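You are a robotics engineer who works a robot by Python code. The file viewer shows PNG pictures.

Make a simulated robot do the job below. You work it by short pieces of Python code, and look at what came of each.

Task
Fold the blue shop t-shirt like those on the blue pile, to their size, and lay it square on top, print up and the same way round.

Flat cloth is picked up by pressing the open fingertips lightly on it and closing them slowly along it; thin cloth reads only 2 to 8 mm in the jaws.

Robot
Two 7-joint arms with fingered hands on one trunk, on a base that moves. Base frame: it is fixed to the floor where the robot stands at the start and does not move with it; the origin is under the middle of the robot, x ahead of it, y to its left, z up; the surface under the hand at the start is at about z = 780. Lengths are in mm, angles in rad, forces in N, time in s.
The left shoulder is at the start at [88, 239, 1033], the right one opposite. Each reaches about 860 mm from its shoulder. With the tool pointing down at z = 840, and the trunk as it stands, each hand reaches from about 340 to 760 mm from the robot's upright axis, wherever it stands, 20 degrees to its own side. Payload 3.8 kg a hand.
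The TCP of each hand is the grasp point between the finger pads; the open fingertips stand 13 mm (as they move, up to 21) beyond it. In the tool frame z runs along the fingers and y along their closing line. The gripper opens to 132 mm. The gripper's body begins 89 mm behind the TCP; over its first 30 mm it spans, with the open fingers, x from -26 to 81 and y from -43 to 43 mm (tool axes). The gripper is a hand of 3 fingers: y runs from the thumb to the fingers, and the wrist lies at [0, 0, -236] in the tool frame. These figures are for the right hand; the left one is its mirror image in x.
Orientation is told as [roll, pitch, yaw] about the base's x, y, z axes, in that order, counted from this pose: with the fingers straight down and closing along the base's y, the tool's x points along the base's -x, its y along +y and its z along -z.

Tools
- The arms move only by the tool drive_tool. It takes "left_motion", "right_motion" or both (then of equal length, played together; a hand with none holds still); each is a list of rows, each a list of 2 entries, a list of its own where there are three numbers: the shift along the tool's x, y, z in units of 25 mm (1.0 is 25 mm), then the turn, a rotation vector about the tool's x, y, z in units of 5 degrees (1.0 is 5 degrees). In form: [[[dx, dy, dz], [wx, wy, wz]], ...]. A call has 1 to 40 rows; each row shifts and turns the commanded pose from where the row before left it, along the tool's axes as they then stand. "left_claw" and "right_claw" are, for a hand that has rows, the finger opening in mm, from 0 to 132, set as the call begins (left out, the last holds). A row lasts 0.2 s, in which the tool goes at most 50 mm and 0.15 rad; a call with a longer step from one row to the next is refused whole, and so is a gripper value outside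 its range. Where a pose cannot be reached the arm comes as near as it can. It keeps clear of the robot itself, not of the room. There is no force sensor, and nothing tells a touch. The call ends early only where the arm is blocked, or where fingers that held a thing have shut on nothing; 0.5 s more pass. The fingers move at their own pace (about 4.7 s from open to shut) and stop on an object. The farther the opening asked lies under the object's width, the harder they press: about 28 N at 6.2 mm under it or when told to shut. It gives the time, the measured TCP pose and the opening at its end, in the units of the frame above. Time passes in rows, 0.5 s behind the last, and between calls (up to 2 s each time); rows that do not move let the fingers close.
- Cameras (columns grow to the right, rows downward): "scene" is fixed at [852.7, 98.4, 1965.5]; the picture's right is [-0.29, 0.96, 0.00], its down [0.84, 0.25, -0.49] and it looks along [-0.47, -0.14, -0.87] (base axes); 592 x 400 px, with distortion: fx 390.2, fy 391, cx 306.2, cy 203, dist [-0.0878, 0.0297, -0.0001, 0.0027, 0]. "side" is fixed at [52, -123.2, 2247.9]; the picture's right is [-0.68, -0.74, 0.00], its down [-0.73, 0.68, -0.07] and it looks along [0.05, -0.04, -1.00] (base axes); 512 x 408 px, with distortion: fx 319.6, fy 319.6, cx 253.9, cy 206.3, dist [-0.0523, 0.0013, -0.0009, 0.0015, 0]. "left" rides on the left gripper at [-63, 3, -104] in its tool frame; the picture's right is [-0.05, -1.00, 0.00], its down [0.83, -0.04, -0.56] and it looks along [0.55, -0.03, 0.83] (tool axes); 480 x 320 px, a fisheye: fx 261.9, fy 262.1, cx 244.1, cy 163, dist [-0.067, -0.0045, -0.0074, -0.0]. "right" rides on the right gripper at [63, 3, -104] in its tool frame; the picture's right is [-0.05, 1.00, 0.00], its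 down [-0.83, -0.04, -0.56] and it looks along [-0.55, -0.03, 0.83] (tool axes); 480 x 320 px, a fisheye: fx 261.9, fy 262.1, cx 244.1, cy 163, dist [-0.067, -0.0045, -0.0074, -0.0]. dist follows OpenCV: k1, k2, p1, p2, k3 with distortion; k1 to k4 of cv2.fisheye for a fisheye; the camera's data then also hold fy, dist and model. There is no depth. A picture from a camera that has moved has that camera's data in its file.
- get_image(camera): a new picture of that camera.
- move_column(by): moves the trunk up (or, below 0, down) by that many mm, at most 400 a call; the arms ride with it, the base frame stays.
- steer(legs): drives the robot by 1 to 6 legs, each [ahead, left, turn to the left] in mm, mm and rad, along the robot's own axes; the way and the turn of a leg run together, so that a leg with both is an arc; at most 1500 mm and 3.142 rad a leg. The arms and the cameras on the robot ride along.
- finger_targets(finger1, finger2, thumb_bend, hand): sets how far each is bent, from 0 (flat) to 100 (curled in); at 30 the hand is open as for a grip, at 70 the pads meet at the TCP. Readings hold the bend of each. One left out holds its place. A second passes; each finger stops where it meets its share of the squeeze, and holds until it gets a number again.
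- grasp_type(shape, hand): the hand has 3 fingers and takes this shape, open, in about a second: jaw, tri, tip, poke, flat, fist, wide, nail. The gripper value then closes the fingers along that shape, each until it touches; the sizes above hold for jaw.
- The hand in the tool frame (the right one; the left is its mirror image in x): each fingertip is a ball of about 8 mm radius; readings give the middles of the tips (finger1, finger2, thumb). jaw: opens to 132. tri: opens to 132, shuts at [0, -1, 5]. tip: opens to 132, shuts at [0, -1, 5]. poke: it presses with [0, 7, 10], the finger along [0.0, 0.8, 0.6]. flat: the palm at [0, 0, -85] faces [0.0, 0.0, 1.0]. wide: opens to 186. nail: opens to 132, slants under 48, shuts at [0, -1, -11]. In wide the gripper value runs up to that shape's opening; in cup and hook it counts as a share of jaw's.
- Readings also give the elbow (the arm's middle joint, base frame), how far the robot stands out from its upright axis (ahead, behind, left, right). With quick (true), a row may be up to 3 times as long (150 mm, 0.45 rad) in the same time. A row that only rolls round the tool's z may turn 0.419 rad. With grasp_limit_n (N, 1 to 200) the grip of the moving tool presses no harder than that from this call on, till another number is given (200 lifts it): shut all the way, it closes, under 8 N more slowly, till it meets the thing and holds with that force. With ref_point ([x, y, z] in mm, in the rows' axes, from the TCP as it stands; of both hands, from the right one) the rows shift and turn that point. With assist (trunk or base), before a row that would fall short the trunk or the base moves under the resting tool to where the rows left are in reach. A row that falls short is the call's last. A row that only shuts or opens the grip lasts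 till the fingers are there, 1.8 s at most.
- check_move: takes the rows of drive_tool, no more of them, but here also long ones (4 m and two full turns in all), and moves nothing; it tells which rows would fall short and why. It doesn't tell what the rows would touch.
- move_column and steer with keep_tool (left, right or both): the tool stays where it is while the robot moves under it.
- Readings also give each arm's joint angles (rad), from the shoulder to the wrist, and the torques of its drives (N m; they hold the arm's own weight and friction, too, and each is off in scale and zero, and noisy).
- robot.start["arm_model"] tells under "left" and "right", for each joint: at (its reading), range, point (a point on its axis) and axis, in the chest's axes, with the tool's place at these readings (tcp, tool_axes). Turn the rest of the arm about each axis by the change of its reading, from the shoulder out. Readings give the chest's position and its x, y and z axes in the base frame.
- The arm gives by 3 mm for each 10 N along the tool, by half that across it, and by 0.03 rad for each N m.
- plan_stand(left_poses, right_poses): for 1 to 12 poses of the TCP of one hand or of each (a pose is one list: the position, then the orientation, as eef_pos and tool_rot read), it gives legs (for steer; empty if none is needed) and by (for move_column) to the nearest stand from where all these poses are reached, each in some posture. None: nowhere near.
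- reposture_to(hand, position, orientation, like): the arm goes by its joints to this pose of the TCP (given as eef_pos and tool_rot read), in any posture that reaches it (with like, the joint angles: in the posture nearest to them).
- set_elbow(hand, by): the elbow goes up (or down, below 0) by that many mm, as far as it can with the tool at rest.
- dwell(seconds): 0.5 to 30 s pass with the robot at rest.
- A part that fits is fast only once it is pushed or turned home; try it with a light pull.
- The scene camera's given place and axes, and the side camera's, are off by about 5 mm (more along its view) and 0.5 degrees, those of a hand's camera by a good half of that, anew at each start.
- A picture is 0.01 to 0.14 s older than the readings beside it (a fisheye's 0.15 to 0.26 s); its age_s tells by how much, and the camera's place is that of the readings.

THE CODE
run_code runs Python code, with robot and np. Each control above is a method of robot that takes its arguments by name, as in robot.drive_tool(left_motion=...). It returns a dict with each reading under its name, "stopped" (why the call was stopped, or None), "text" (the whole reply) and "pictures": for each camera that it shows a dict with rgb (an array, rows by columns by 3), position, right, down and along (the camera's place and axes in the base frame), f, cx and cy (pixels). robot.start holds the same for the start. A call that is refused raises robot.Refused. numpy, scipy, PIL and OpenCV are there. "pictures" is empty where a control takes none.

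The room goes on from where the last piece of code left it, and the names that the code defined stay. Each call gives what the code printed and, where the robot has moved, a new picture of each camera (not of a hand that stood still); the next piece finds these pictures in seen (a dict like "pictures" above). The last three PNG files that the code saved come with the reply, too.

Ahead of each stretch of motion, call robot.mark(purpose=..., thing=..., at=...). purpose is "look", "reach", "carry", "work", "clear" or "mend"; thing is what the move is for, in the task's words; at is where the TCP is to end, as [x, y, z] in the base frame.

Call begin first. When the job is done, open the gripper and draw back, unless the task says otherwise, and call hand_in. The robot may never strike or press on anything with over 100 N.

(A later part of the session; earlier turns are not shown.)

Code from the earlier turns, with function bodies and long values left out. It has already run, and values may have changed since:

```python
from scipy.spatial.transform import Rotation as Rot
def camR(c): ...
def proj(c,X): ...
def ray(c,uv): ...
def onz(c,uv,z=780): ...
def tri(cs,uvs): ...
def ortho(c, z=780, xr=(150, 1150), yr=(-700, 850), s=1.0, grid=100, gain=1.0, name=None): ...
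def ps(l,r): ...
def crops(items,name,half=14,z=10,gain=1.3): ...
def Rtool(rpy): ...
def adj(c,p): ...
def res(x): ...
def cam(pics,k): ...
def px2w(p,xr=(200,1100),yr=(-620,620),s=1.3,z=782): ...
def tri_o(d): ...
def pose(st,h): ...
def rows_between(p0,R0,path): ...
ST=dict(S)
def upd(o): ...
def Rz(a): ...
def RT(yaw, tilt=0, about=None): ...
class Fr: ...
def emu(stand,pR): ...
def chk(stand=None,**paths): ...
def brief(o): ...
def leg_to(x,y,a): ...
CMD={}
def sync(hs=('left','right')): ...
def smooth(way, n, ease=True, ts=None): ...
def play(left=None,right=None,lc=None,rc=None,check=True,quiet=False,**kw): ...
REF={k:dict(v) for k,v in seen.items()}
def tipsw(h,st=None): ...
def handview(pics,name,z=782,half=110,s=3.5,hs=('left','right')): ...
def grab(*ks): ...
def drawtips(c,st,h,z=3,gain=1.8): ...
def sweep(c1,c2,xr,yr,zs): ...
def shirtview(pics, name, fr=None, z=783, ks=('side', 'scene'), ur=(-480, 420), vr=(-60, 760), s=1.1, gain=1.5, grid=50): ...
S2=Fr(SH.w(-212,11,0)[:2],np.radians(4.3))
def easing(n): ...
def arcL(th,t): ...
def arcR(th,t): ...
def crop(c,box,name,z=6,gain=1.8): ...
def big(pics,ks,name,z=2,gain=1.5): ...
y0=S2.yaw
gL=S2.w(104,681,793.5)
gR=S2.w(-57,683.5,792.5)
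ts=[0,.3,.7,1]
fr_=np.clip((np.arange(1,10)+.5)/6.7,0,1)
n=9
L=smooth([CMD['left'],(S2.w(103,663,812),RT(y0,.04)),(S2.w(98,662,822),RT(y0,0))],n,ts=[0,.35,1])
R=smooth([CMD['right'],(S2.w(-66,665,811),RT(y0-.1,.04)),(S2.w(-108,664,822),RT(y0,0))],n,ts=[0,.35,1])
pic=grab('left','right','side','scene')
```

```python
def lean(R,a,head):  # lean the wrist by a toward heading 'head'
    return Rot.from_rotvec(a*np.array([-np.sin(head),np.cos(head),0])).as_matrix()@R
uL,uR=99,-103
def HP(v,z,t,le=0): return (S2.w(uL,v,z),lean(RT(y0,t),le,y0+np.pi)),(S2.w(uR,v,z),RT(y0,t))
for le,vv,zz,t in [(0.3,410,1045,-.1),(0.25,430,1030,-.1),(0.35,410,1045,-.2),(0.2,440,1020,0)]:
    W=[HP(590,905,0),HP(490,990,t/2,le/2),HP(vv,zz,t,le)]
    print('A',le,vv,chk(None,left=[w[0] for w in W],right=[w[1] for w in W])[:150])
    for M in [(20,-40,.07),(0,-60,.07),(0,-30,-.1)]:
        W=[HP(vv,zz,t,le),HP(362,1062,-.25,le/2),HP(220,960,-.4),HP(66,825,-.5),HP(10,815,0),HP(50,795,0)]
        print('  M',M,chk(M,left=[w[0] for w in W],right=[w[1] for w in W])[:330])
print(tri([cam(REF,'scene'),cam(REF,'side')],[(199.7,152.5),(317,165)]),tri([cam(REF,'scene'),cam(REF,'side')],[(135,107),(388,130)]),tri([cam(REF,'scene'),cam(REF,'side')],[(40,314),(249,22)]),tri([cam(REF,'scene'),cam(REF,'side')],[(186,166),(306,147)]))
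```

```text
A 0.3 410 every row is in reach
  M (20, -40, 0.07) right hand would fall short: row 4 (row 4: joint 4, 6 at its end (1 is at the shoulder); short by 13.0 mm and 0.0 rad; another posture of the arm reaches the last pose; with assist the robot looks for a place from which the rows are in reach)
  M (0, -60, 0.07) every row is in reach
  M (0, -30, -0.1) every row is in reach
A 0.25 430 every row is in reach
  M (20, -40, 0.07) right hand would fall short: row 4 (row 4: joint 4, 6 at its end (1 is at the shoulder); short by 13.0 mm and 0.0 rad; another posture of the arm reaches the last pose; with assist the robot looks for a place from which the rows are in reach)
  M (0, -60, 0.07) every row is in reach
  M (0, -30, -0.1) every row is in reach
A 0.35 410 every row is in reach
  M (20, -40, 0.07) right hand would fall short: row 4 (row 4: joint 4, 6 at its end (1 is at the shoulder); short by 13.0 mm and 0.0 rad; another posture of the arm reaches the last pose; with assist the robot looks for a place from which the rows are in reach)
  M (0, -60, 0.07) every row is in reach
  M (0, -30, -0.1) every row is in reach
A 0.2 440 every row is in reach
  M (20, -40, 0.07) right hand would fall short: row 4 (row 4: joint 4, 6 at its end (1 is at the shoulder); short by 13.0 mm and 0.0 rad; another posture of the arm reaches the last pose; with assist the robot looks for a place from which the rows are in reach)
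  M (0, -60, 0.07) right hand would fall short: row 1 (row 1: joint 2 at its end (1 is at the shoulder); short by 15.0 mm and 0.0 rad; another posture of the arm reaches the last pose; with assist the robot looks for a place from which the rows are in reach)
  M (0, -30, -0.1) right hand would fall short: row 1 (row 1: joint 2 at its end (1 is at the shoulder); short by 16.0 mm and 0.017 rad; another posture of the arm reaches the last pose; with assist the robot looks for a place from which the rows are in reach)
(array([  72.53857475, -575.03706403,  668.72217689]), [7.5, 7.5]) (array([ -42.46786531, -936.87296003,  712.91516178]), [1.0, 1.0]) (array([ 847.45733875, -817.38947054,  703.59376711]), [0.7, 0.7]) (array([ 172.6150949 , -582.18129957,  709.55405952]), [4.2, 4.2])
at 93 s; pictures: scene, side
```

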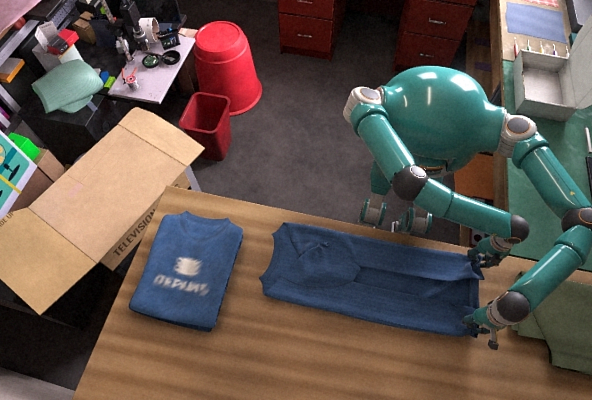

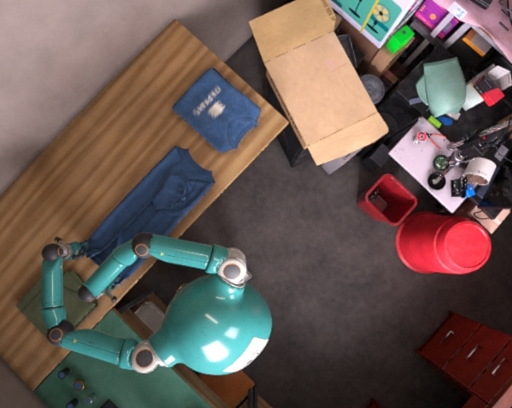

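```python
robot.mark(purpose='work',thing='blue t-shirt (fold hem up to the collar)',at=S2.w(uL,66,825).tolist())
n=18; W=[HP(595,905,0),HP(492,992,-.05,.15),HP(405,1048,-.12,.3)]
ts=[0,.3,.7,1]
o=play(smooth([CMD['left']]+[w[0] for w in W],n,ts=ts),smooth([CMD['right']]+[w[1] for w in W],n,ts=ts))
pic=grab('left','right','side','scene'); big(pic,['left','right'],'hb.png',gain=2)
crop(pic['scene'],(250,180,530,360),'c1.png',z=6,gain=2.2)
```

```text
left meas-cmd [ 0.6  0.5 -0.1] [-0.001  0.005 -0.005]
right meas-cmd [0.8 0.8 0.1] [0.002 0.002 0.002]
stopped: None t 97.4 base [-103.1, 258.9, 0.071] chest [-55.5, 262.3, 1043.9]
left [526.7, 258.9, 1047.9] [0.119, -0.295, 0.07] open 0.0 tips [[-12.1, 5.9, 6.4], [11.7, 6.3, 5.1], [-0.2, -9.1, 4.2]] 
   q [2.56, 0.379, -1.499, 0.766, -1.436, 1.702, -0.646] tau [24.29, 4.01, 2.94, -3.63, -0.32, -0.15, -0.04] elbow [257.9, 434.2, 1197.9]
right [325.5, 244.0, 1048.1] [0.122, 0.002, 0.077] open 0.0 tips [[12.2, 5.5, 5.2], [-11.3, 5.6, 4.4], [0.2, -6.1, 2.7]] 
   q [2.517, 1.037, -1.319, 1.803, 2.145, -1.627, -0.187] tau [19.35, 2.54, 4.34, -1.97, 0.12, 0.36, -0.24] elbow [269.9, -70.1, 1214.9]
at 98 s; pictures: scene, right, left, side, hb.png, c1.png
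```

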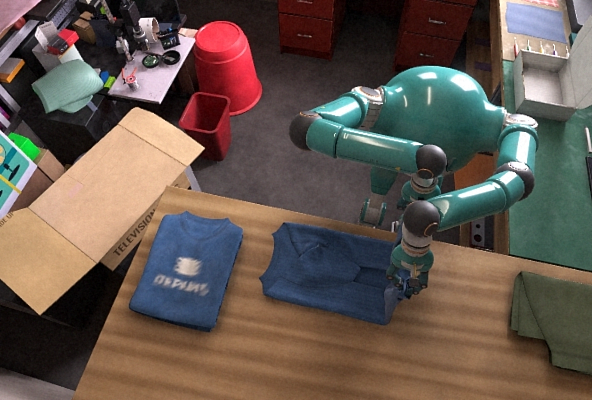

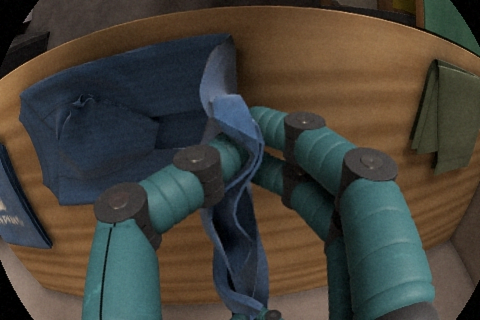

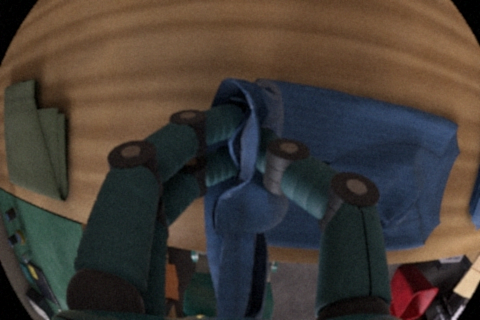

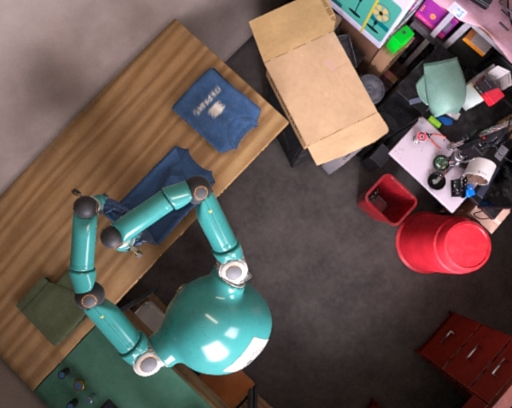

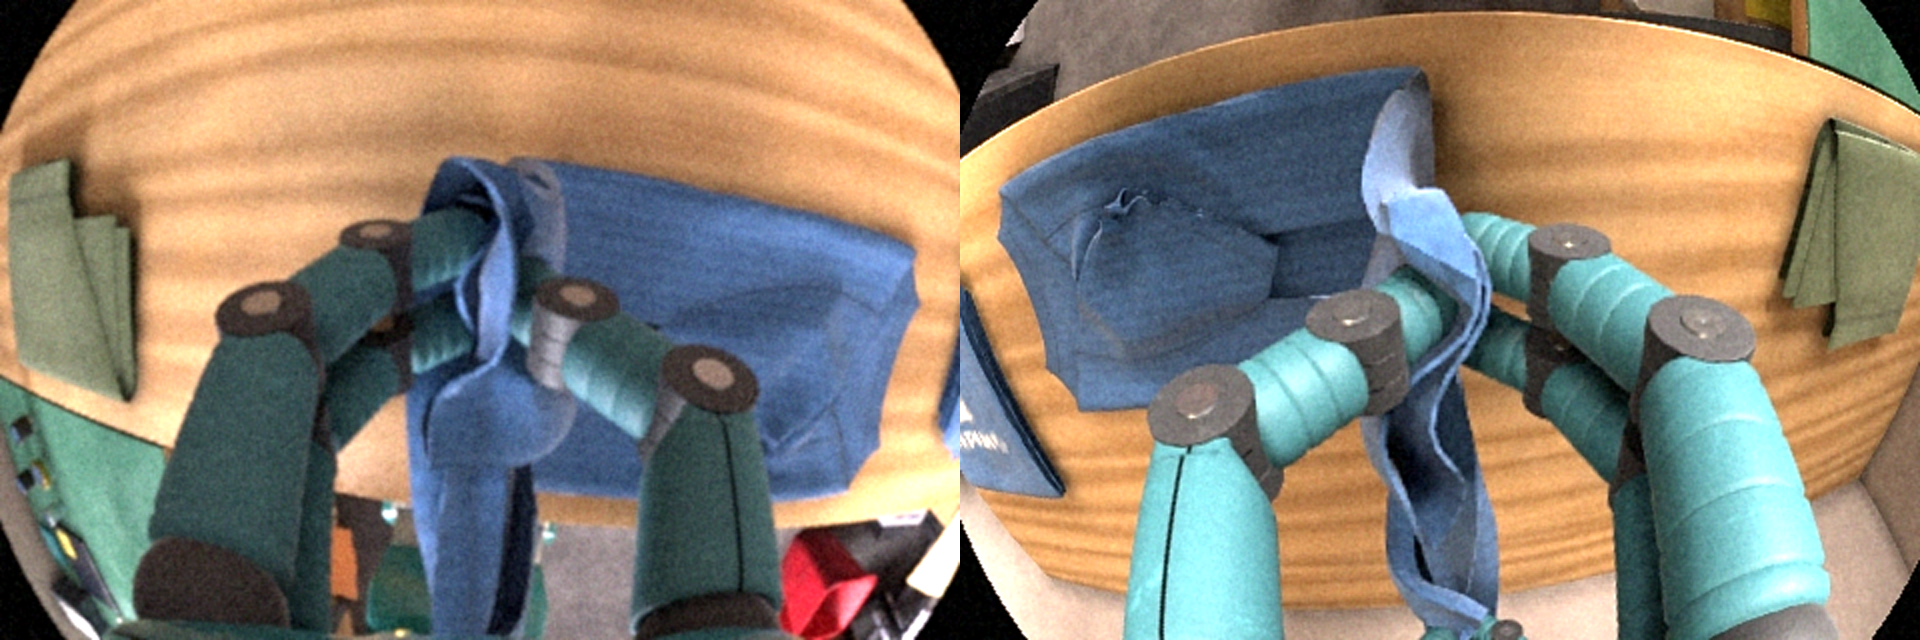

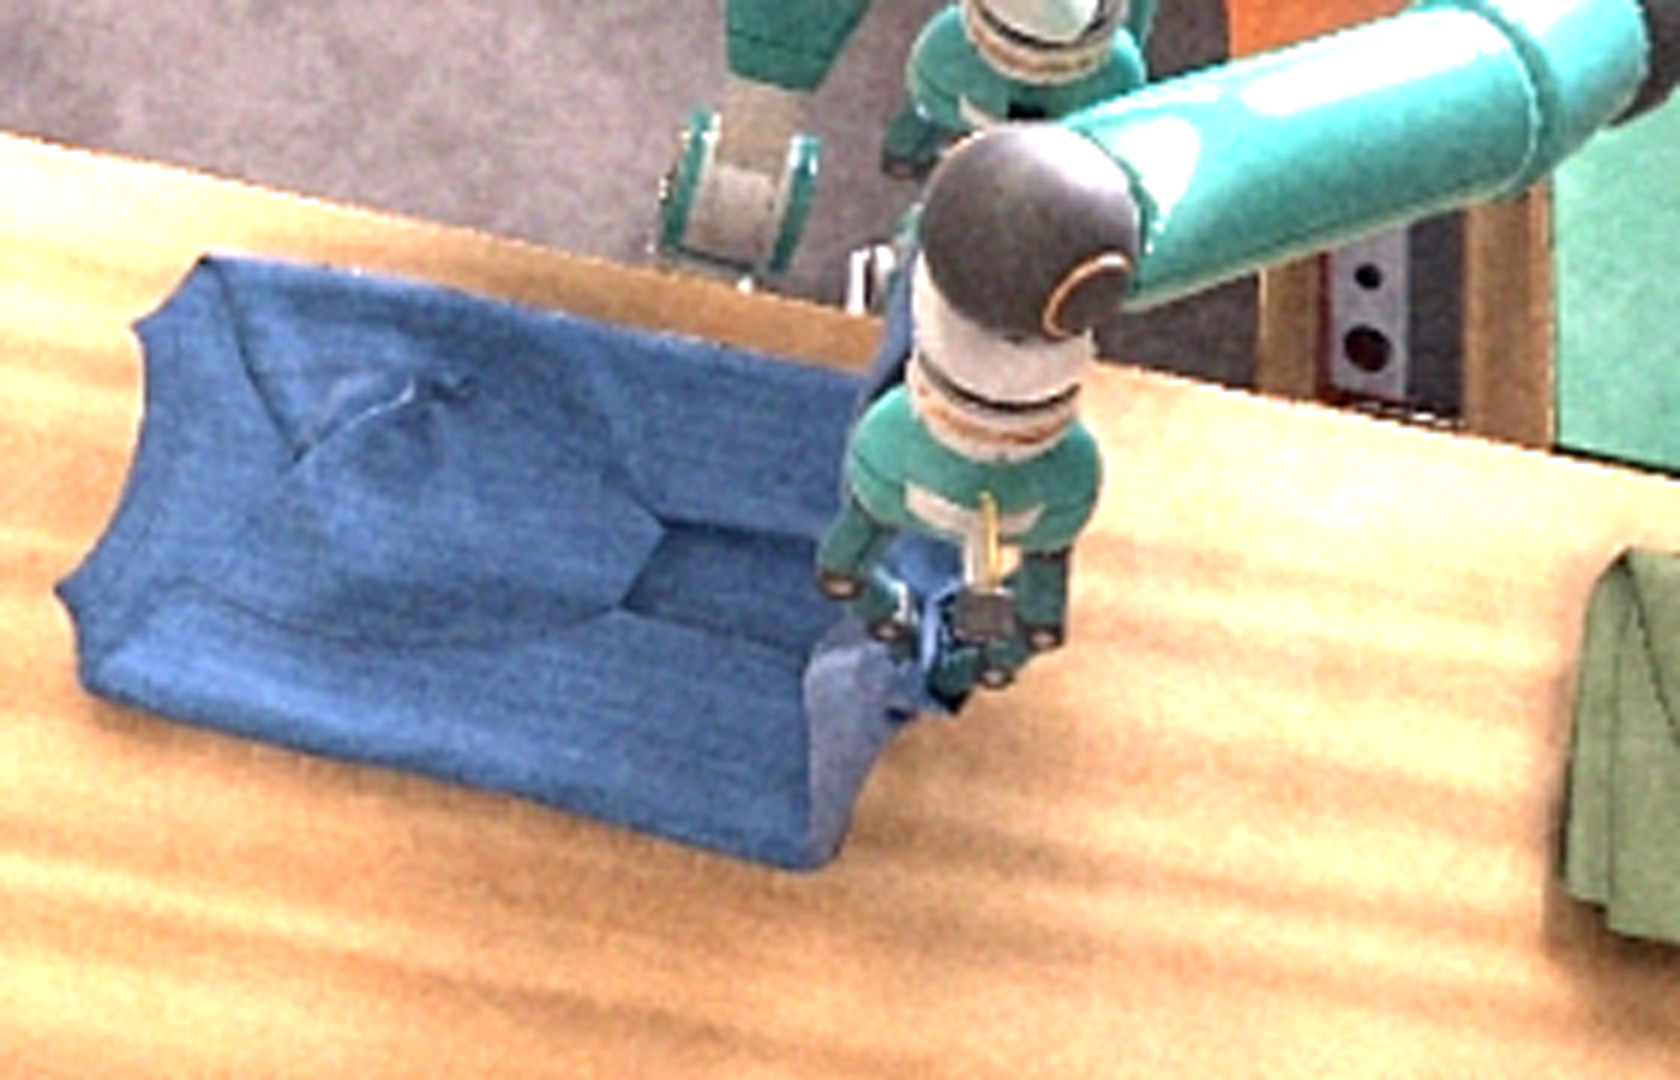

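```python
o=upd(robot.steer(legs=[leg_to(-5,-60,.05)],keep_tool='both')); brief(o)
for h in ['left','right']: print(np.array(ST[h+'_eef_pos'])-CMD[h][0])
sync()
pic=grab('side','scene'); shirtview(pic,'sv.png',fr=S2,ur=(-200,200),z=786,gain=1.8)
```

```text
stopped: None t 105.2 base [-2.9, -62.5, 0.045] chest [42.6, -60.4, 1042.7]
left [526.3, 253.4, 1048.0] [0.119, -0.3, 0.071] open 0.0 tips [[-12.1, 5.9, 6.4], [11.7, 6.3, 5.1], [-0.2, -9.1, 4.2]] 
   q [2.489, 1.454, -1.473, 1.759, -1.421, 1.709, -0.705] tau [16.35, -1.3, 4.77, -3.9, -0.32, -0.08, -0.04] elbow [247.0, 414.9, 1188.9]
right [325.6, 239.7, 1047.7] [0.119, 0.0, 0.07] open 0.0 tips [[12.2, 5.5, 5.2], [-11.3, 5.6, 4.4], [0.2, -6.1, 2.7]] 
   q [2.775, -0.009, -1.325, 0.801, 2.135, -1.632, -0.119] tau [18.9, 10.07, 3.37, -1.14, 0.21, 0.57, -0.17] elbow [287.9, -76.0, 1214.1]
[ 0.21058229 -4.99385779  0.        ]
[ 0.94197927 -3.54815497 -0.3       ]
at 105 s; pictures: scene, right, left, side, sv.png
```

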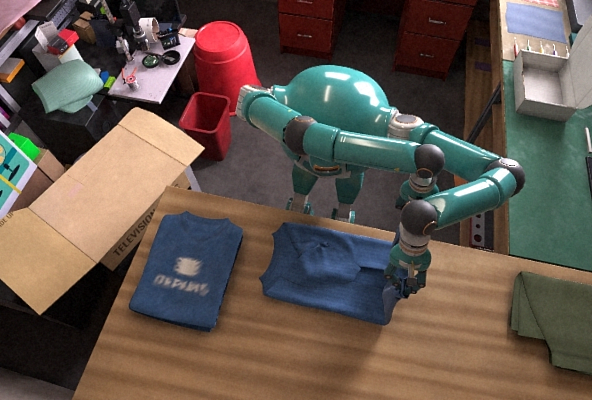

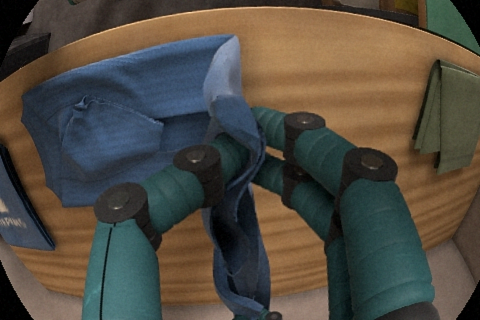

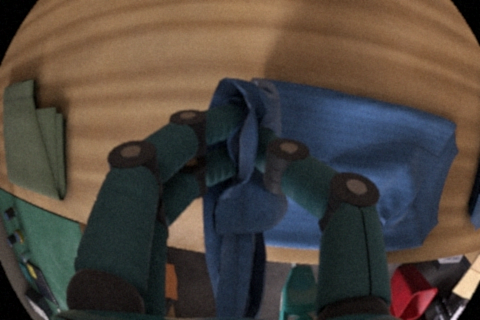

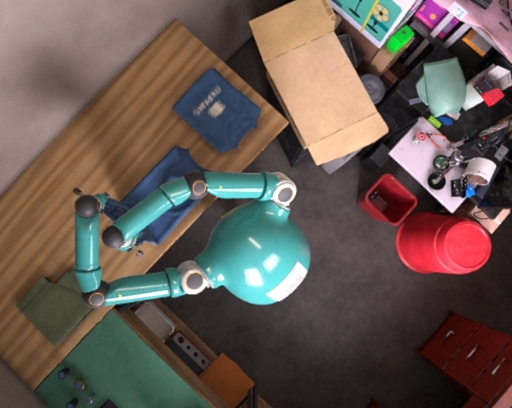

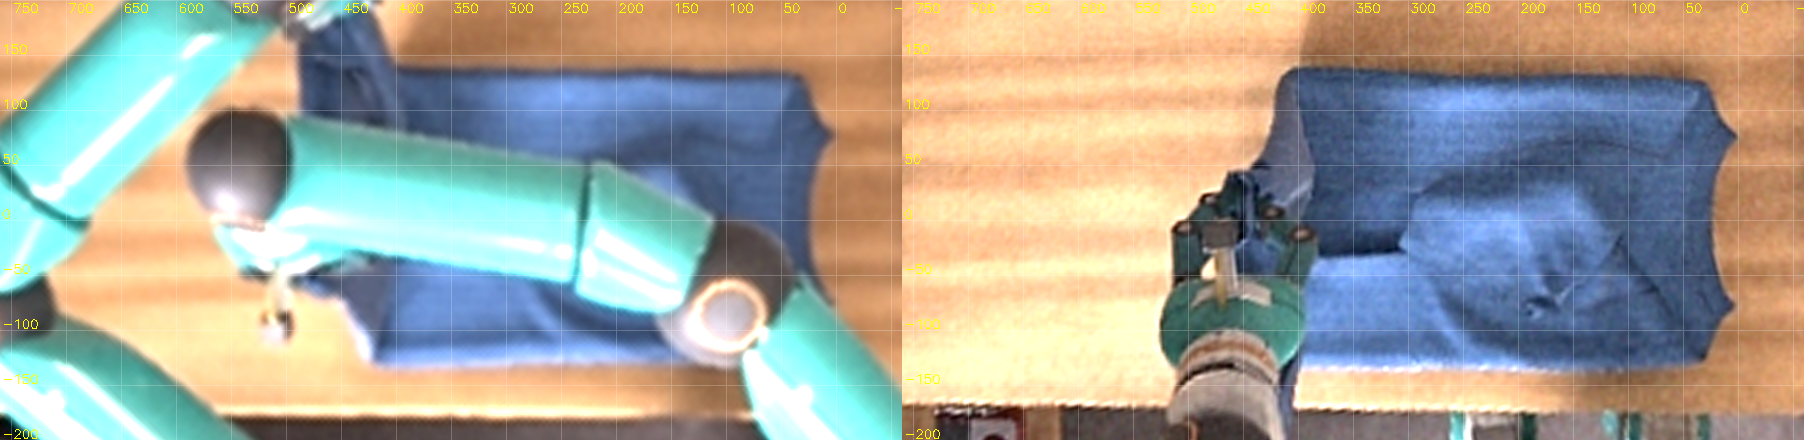

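```python
n=24; W=[HP(345,1064,-.22,.18),HP(255,1005,-.33,.05),HP(160,915,-.42),HP(84,832,-.48)]
ts=[0,.16,.42,.72,1]
o=play(smooth([CMD['left']]+[w[0] for w in W],n,ts=ts),smooth([CMD['right']]+[w[1] for w in W],n,ts=ts))
pic=grab('left','right','side','scene'); big(pic,['left','right'],'hb.png',gain=2)
shirtview(pic,'sv.png',fr=S2,ur=(-200,200),vr=(-60,460),s=1.7,z=790,gain=1.8)
```

```text
left meas-cmd [ 0.1  0.1 -0.3] [ 0.002 -0.003 -0.   ]
right meas-cmd [-0.7  0.4  0.3] [-0.002  0.004 -0.   ]
stopped: None t 112.1 base [-2.9, -62.4, 0.045] chest [42.5, -59.9, 1042.8]
left [550.3, -61.6, 831.7] [0.482, -0.003, 0.075] open 0.0 tips [[-11.9, 6.9, 6.4], [11.7, 6.3, 5.1], [-0.2, -9.1, 4.2]] 
   q [2.32, 0.178, -1.775, 0.824, -1.328, 1.768, -0.487] tau [24.61, 4.18, 2.81, -4.37, -0.27, 0.32, -0.06] elbow [378.1, 62.0, 1095.1]
right [348.0, -76.4, 832.3] [0.478, 0.004, 0.075] open 0.0 tips [[12.2, 5.5, 5.2], [-11.3, 5.6, 4.4], [0.2, -6.9, 1.8]] 
   q [2.053, 1.227, -1.482, 2.414, 1.585, -0.888, 0.051] tau [17.16, 2.72, 4.41, 0.03, 0.13, 0.82, -0.2] elbow [361.0, -478.0, 1102.0]
at 112 s; pictures: scene, right, left, side, hb.png, sv.png
```

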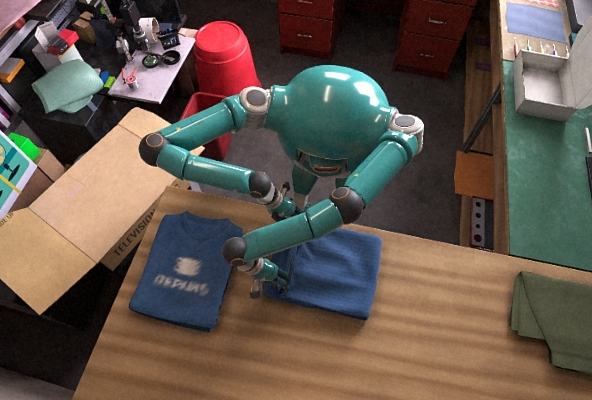

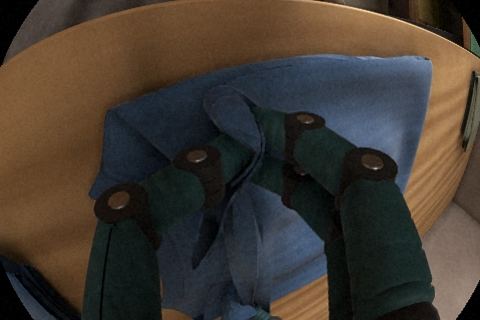

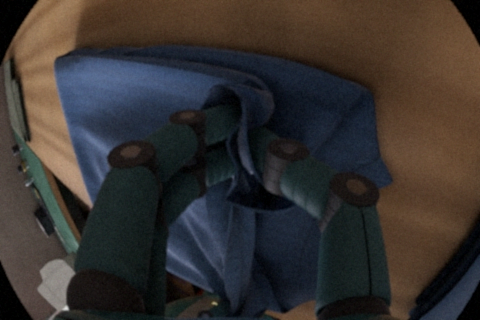

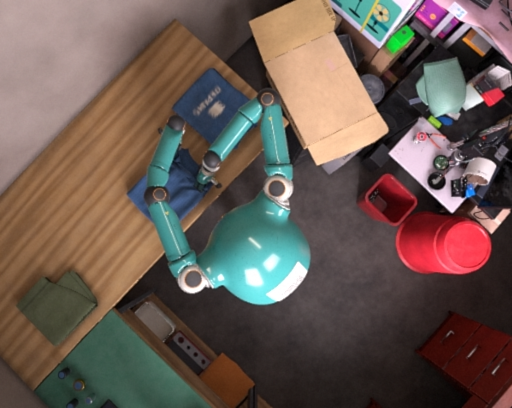

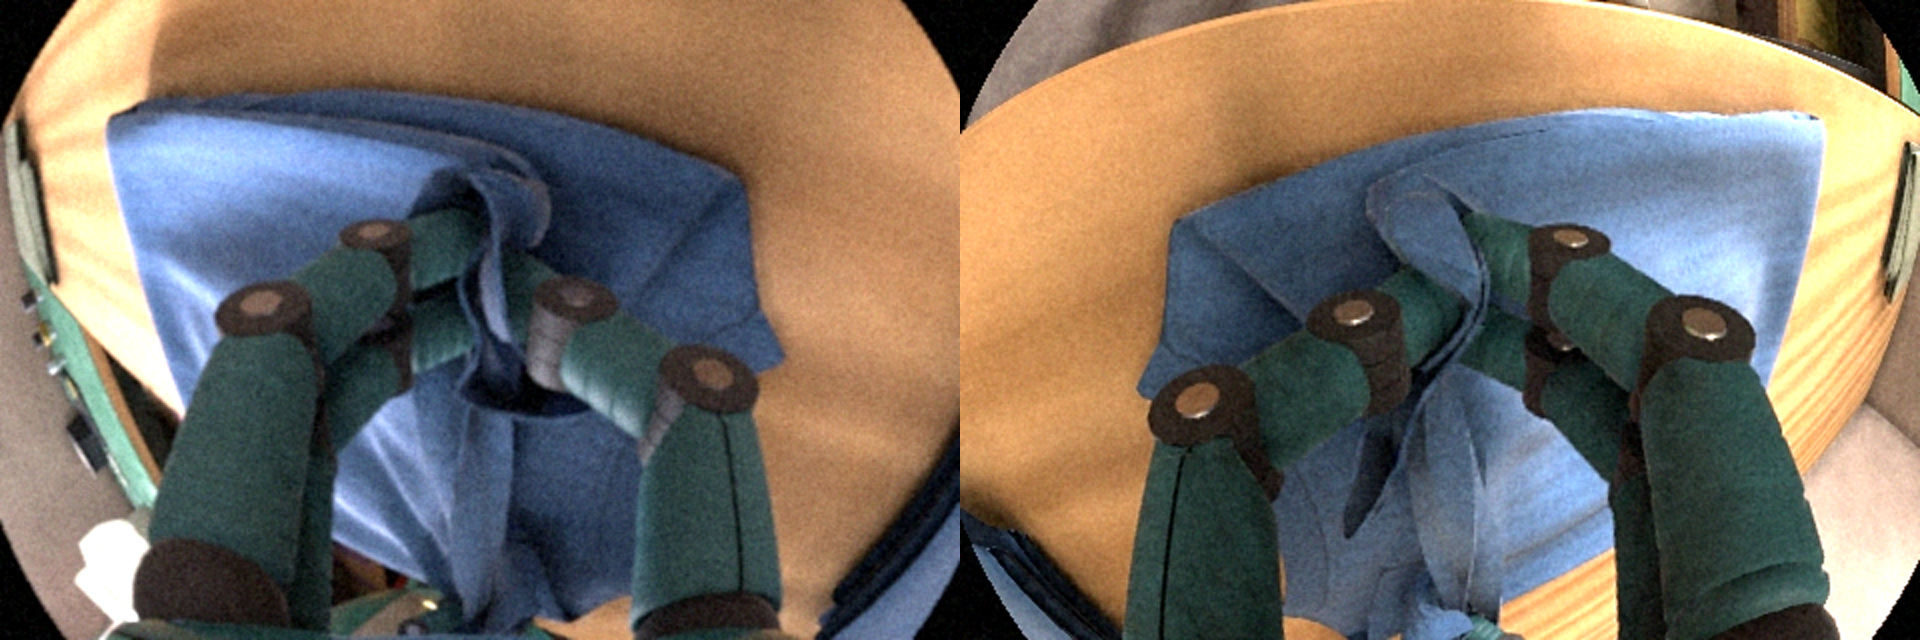

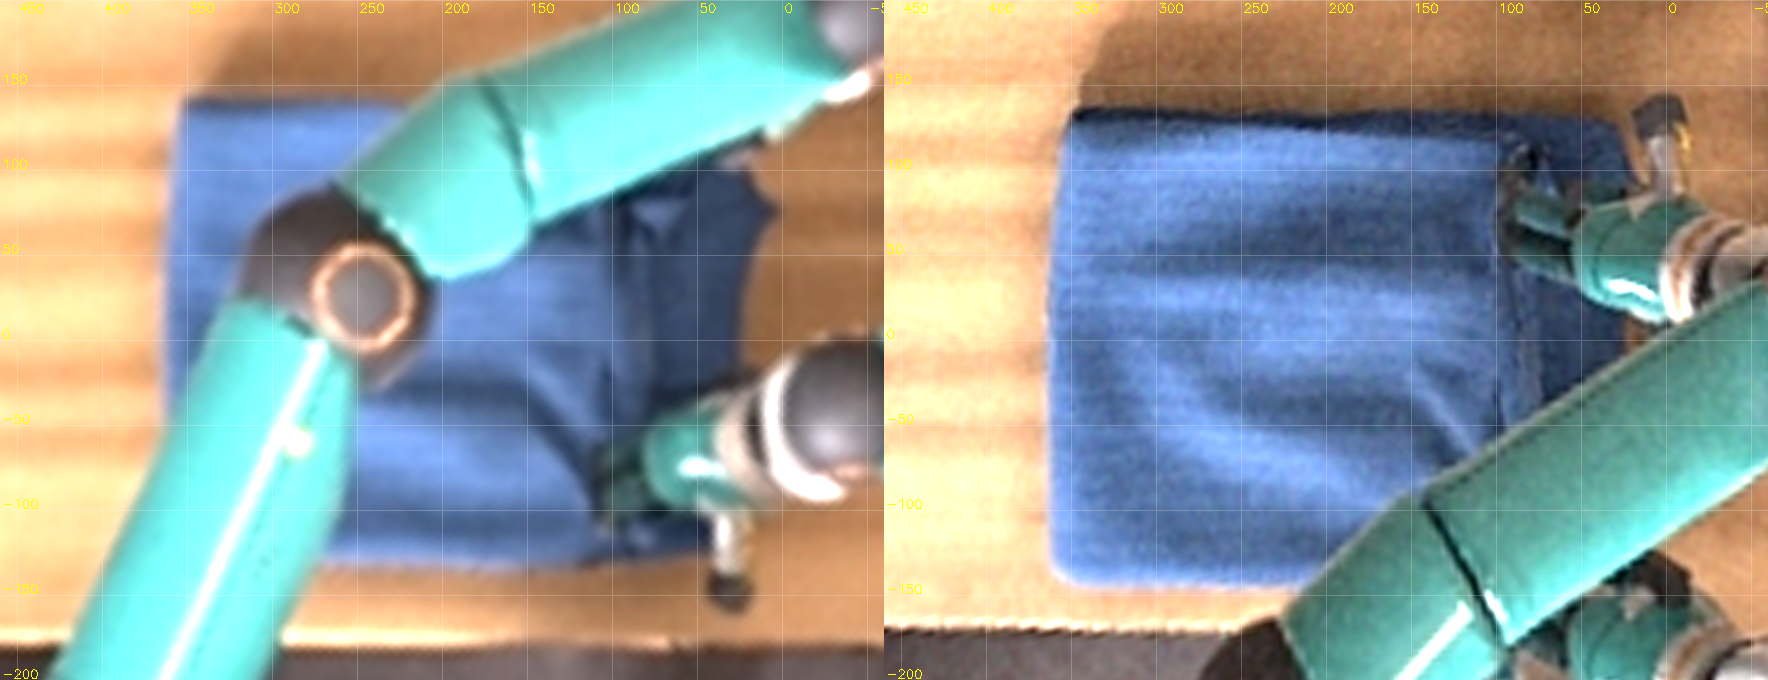

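```python
a=(S2.w(uL+2,66,819),RT(y0,-.48)); b=(S2.w(uR,70,820),RT(y0,-.46))
o=play(smooth([CMD['left'],a],5),smooth([CMD['right'],b],5),quiet=True)
pic=grab('scene','side'); shirtview(pic,'sv0.png',fr=S2,ur=(-200,200),vr=(-60,460),s=1.7,z=790,gain=1.8)
robot.mark(purpose='clear',thing='blue t-shirt (hem)',at=S2.w(uL,15,845).tolist())
a2=(S2.w(uL+2,63,822),RT(y0,-.42)); b2=(S2.w(uR,67,823),RT(y0,-.4))
L=smooth([a,a2],4)+smooth([a2,(S2.w(uL+2,40,816),RT(y0,-.2)),(S2.w(uL+3,12,816),RT(y0,-.08)),(S2.w(uL+4,14,845),RT(y0,-.08))],11,ts=[0,.35,.7,1])
R=smooth([b,b2],4)+smooth([b2,(S2.w(uR,42,816),RT(y0,-.2)),(S2.w(uR,12,816),RT(y0,-.08)),(S2.w(uR,14,845),RT(y0,-.08))],11,ts=[0,.35,.7,1])
o=play(L,R,lc=26,rc=26)
pic=grab('left','right','side','scene'); big(pic,['left','right'],'hb.png',gain=2)
shirtview(pic,'sv.png',fr=S2,ur=(-200,200),vr=(-60,460),s=1.7,z=790,gain=1.8)
```

```text
left meas-cmd [ 0.2  0.6 -0.1] [-0.  0. -0.]
right meas-cmd [-0.3 -0.2  0.3] [ 0.004 -0.002 -0.002]
left meas-cmd [0.1 0.1 0.3] [ 0.004 -0.004 -0.002]
right meas-cmd [-0.7  0.7  0. ] [-0.     0.004 -0.   ]
stopped: None t 119.3 base [-2.9, -62.4, 0.045] chest [42.5, -60.0, 1042.9]
left [559.5, -131.1, 845.3] [0.084, -0.004, 0.073] open 26.9 tips [[-12.3, 20.9, 5.4], [11.9, 21.5, 5.3], [-0.9, -21.7, 2.9]] 
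   q [2.309, 0.278, -1.604, 0.913, -1.274, 1.527, -0.452] tau [25.3, 3.84, 3.73, -2.91, -0.02, 0.09, -0.06] elbow [386.0, 91.0, 1106.1]
right [353.3, -146.0, 845.0] [0.08, 0.004, 0.075] open 26.6 tips [[12.9, 20.9, 4.4], [-12.7, 22.0, 5.2], [0.1, -22.6, 3.9]] 
   q [2.234, 1.189, -1.529, 2.384, 1.747, -1.269, 0.052] tau [17.3, 2.2, 4.23, -0.73, 0.01, 0.41, -0.18] elbow [363.9, -458.1, 1141.1]
at 119 s; pictures: scene, right, left, side, sv0.png, hb.png, sv.png
```

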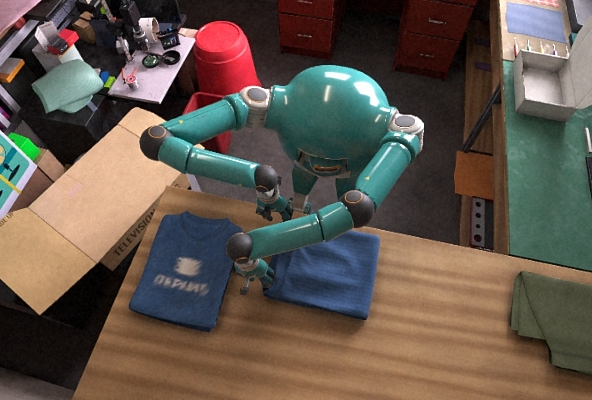

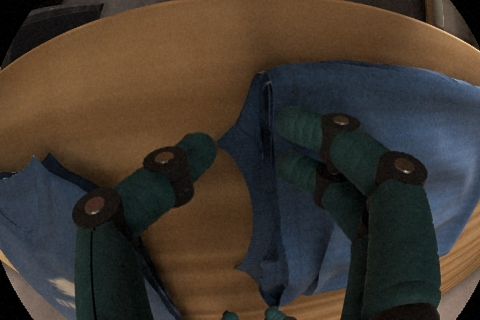

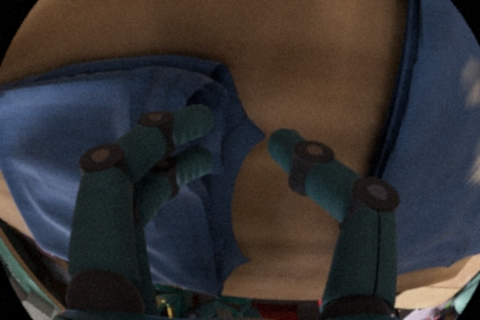

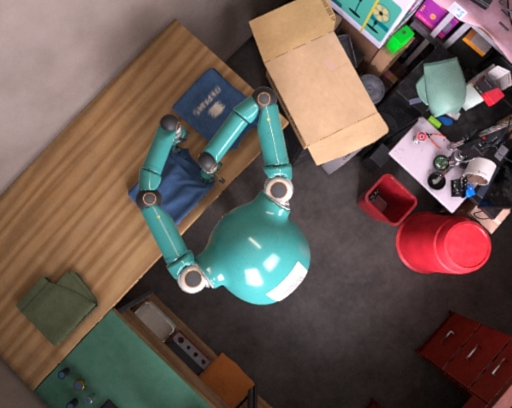

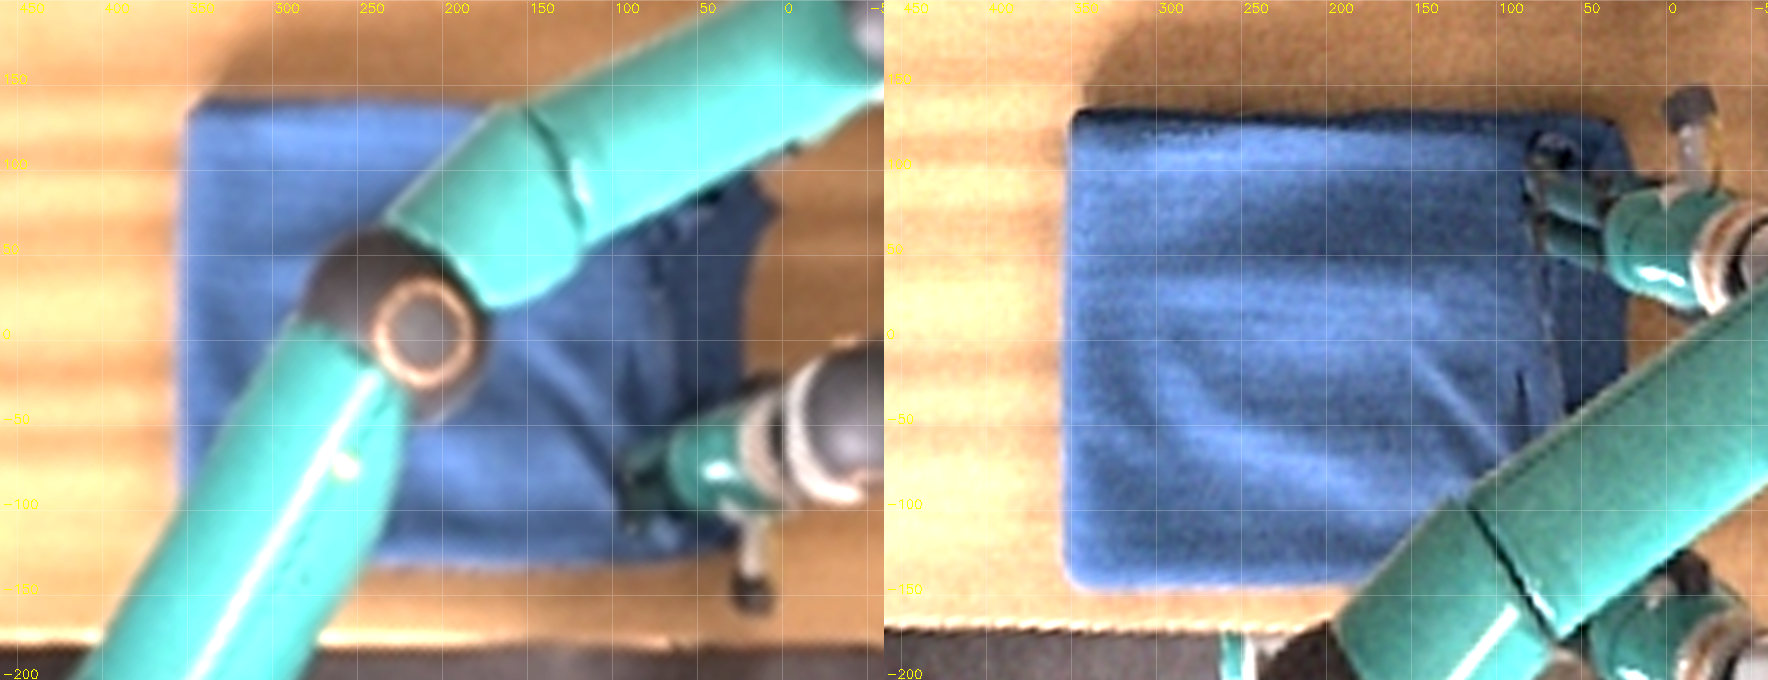

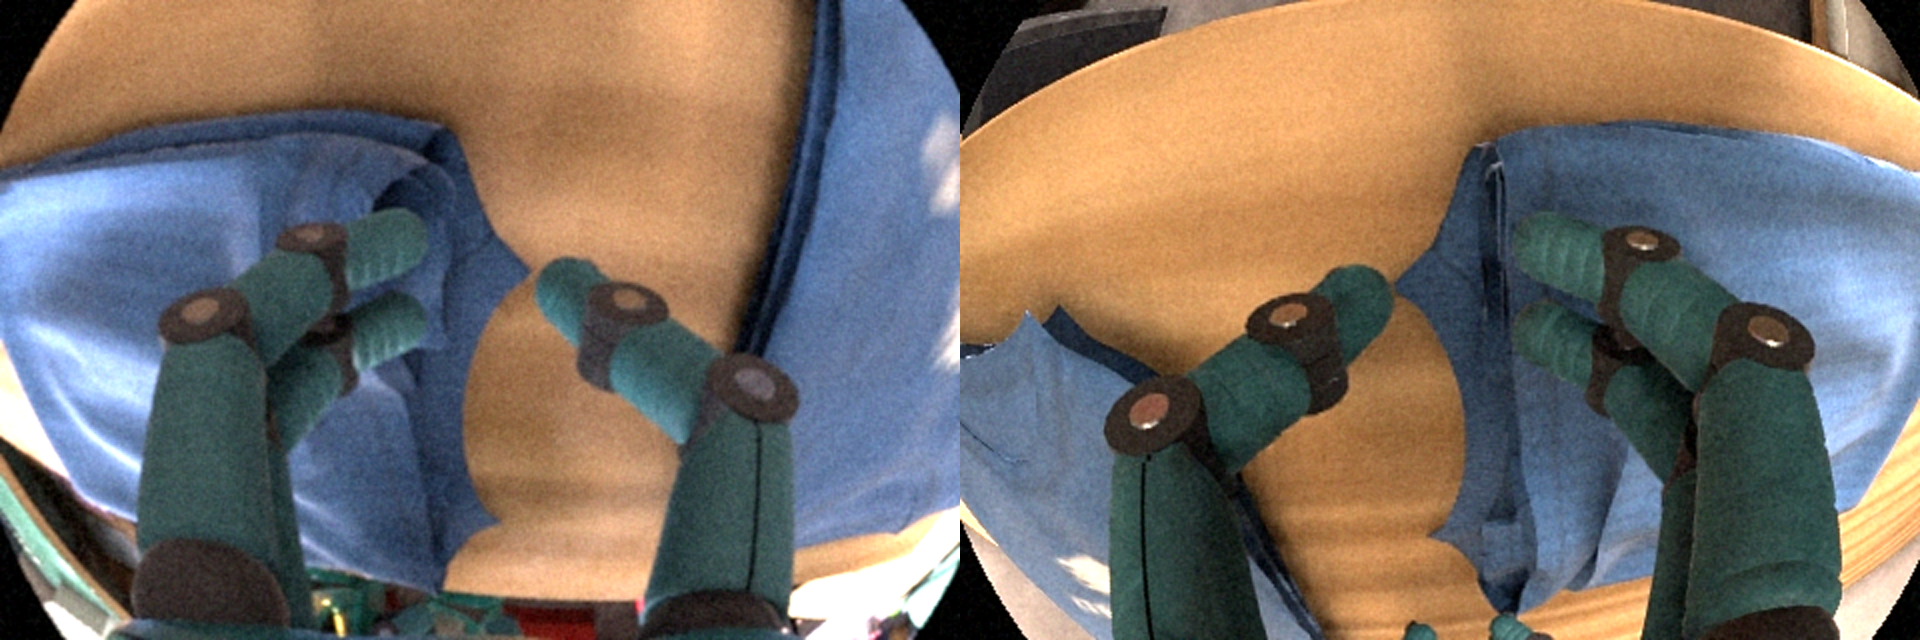

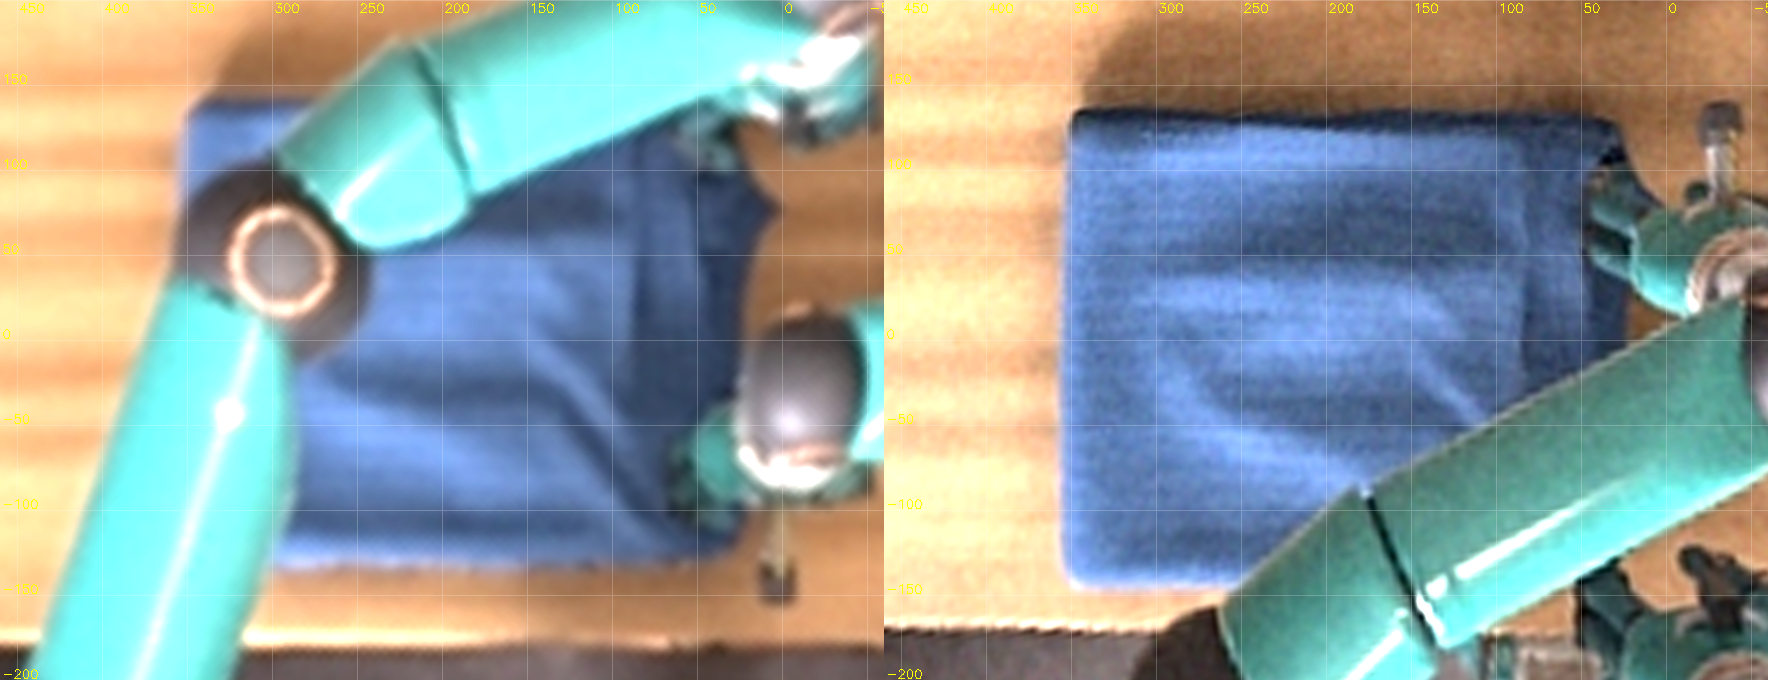

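```python
shirtview(pic,'sv.png',fr=S2,ks=('left','right'),ur=(-170,170),vr=(-60,200),s=3.2,z=784,gain=2.4,grid=25)
crop(pic['left'],(0,30,300,320),'c1.png',z=4,gain=2.6)
crop(pic['right'],(200,40,480,320),'c2.png',z=4,gain=2.6)
PK=dict(pic)
```

```text
at 119 s; pictures: sv.png, c1.png, c2.png
```

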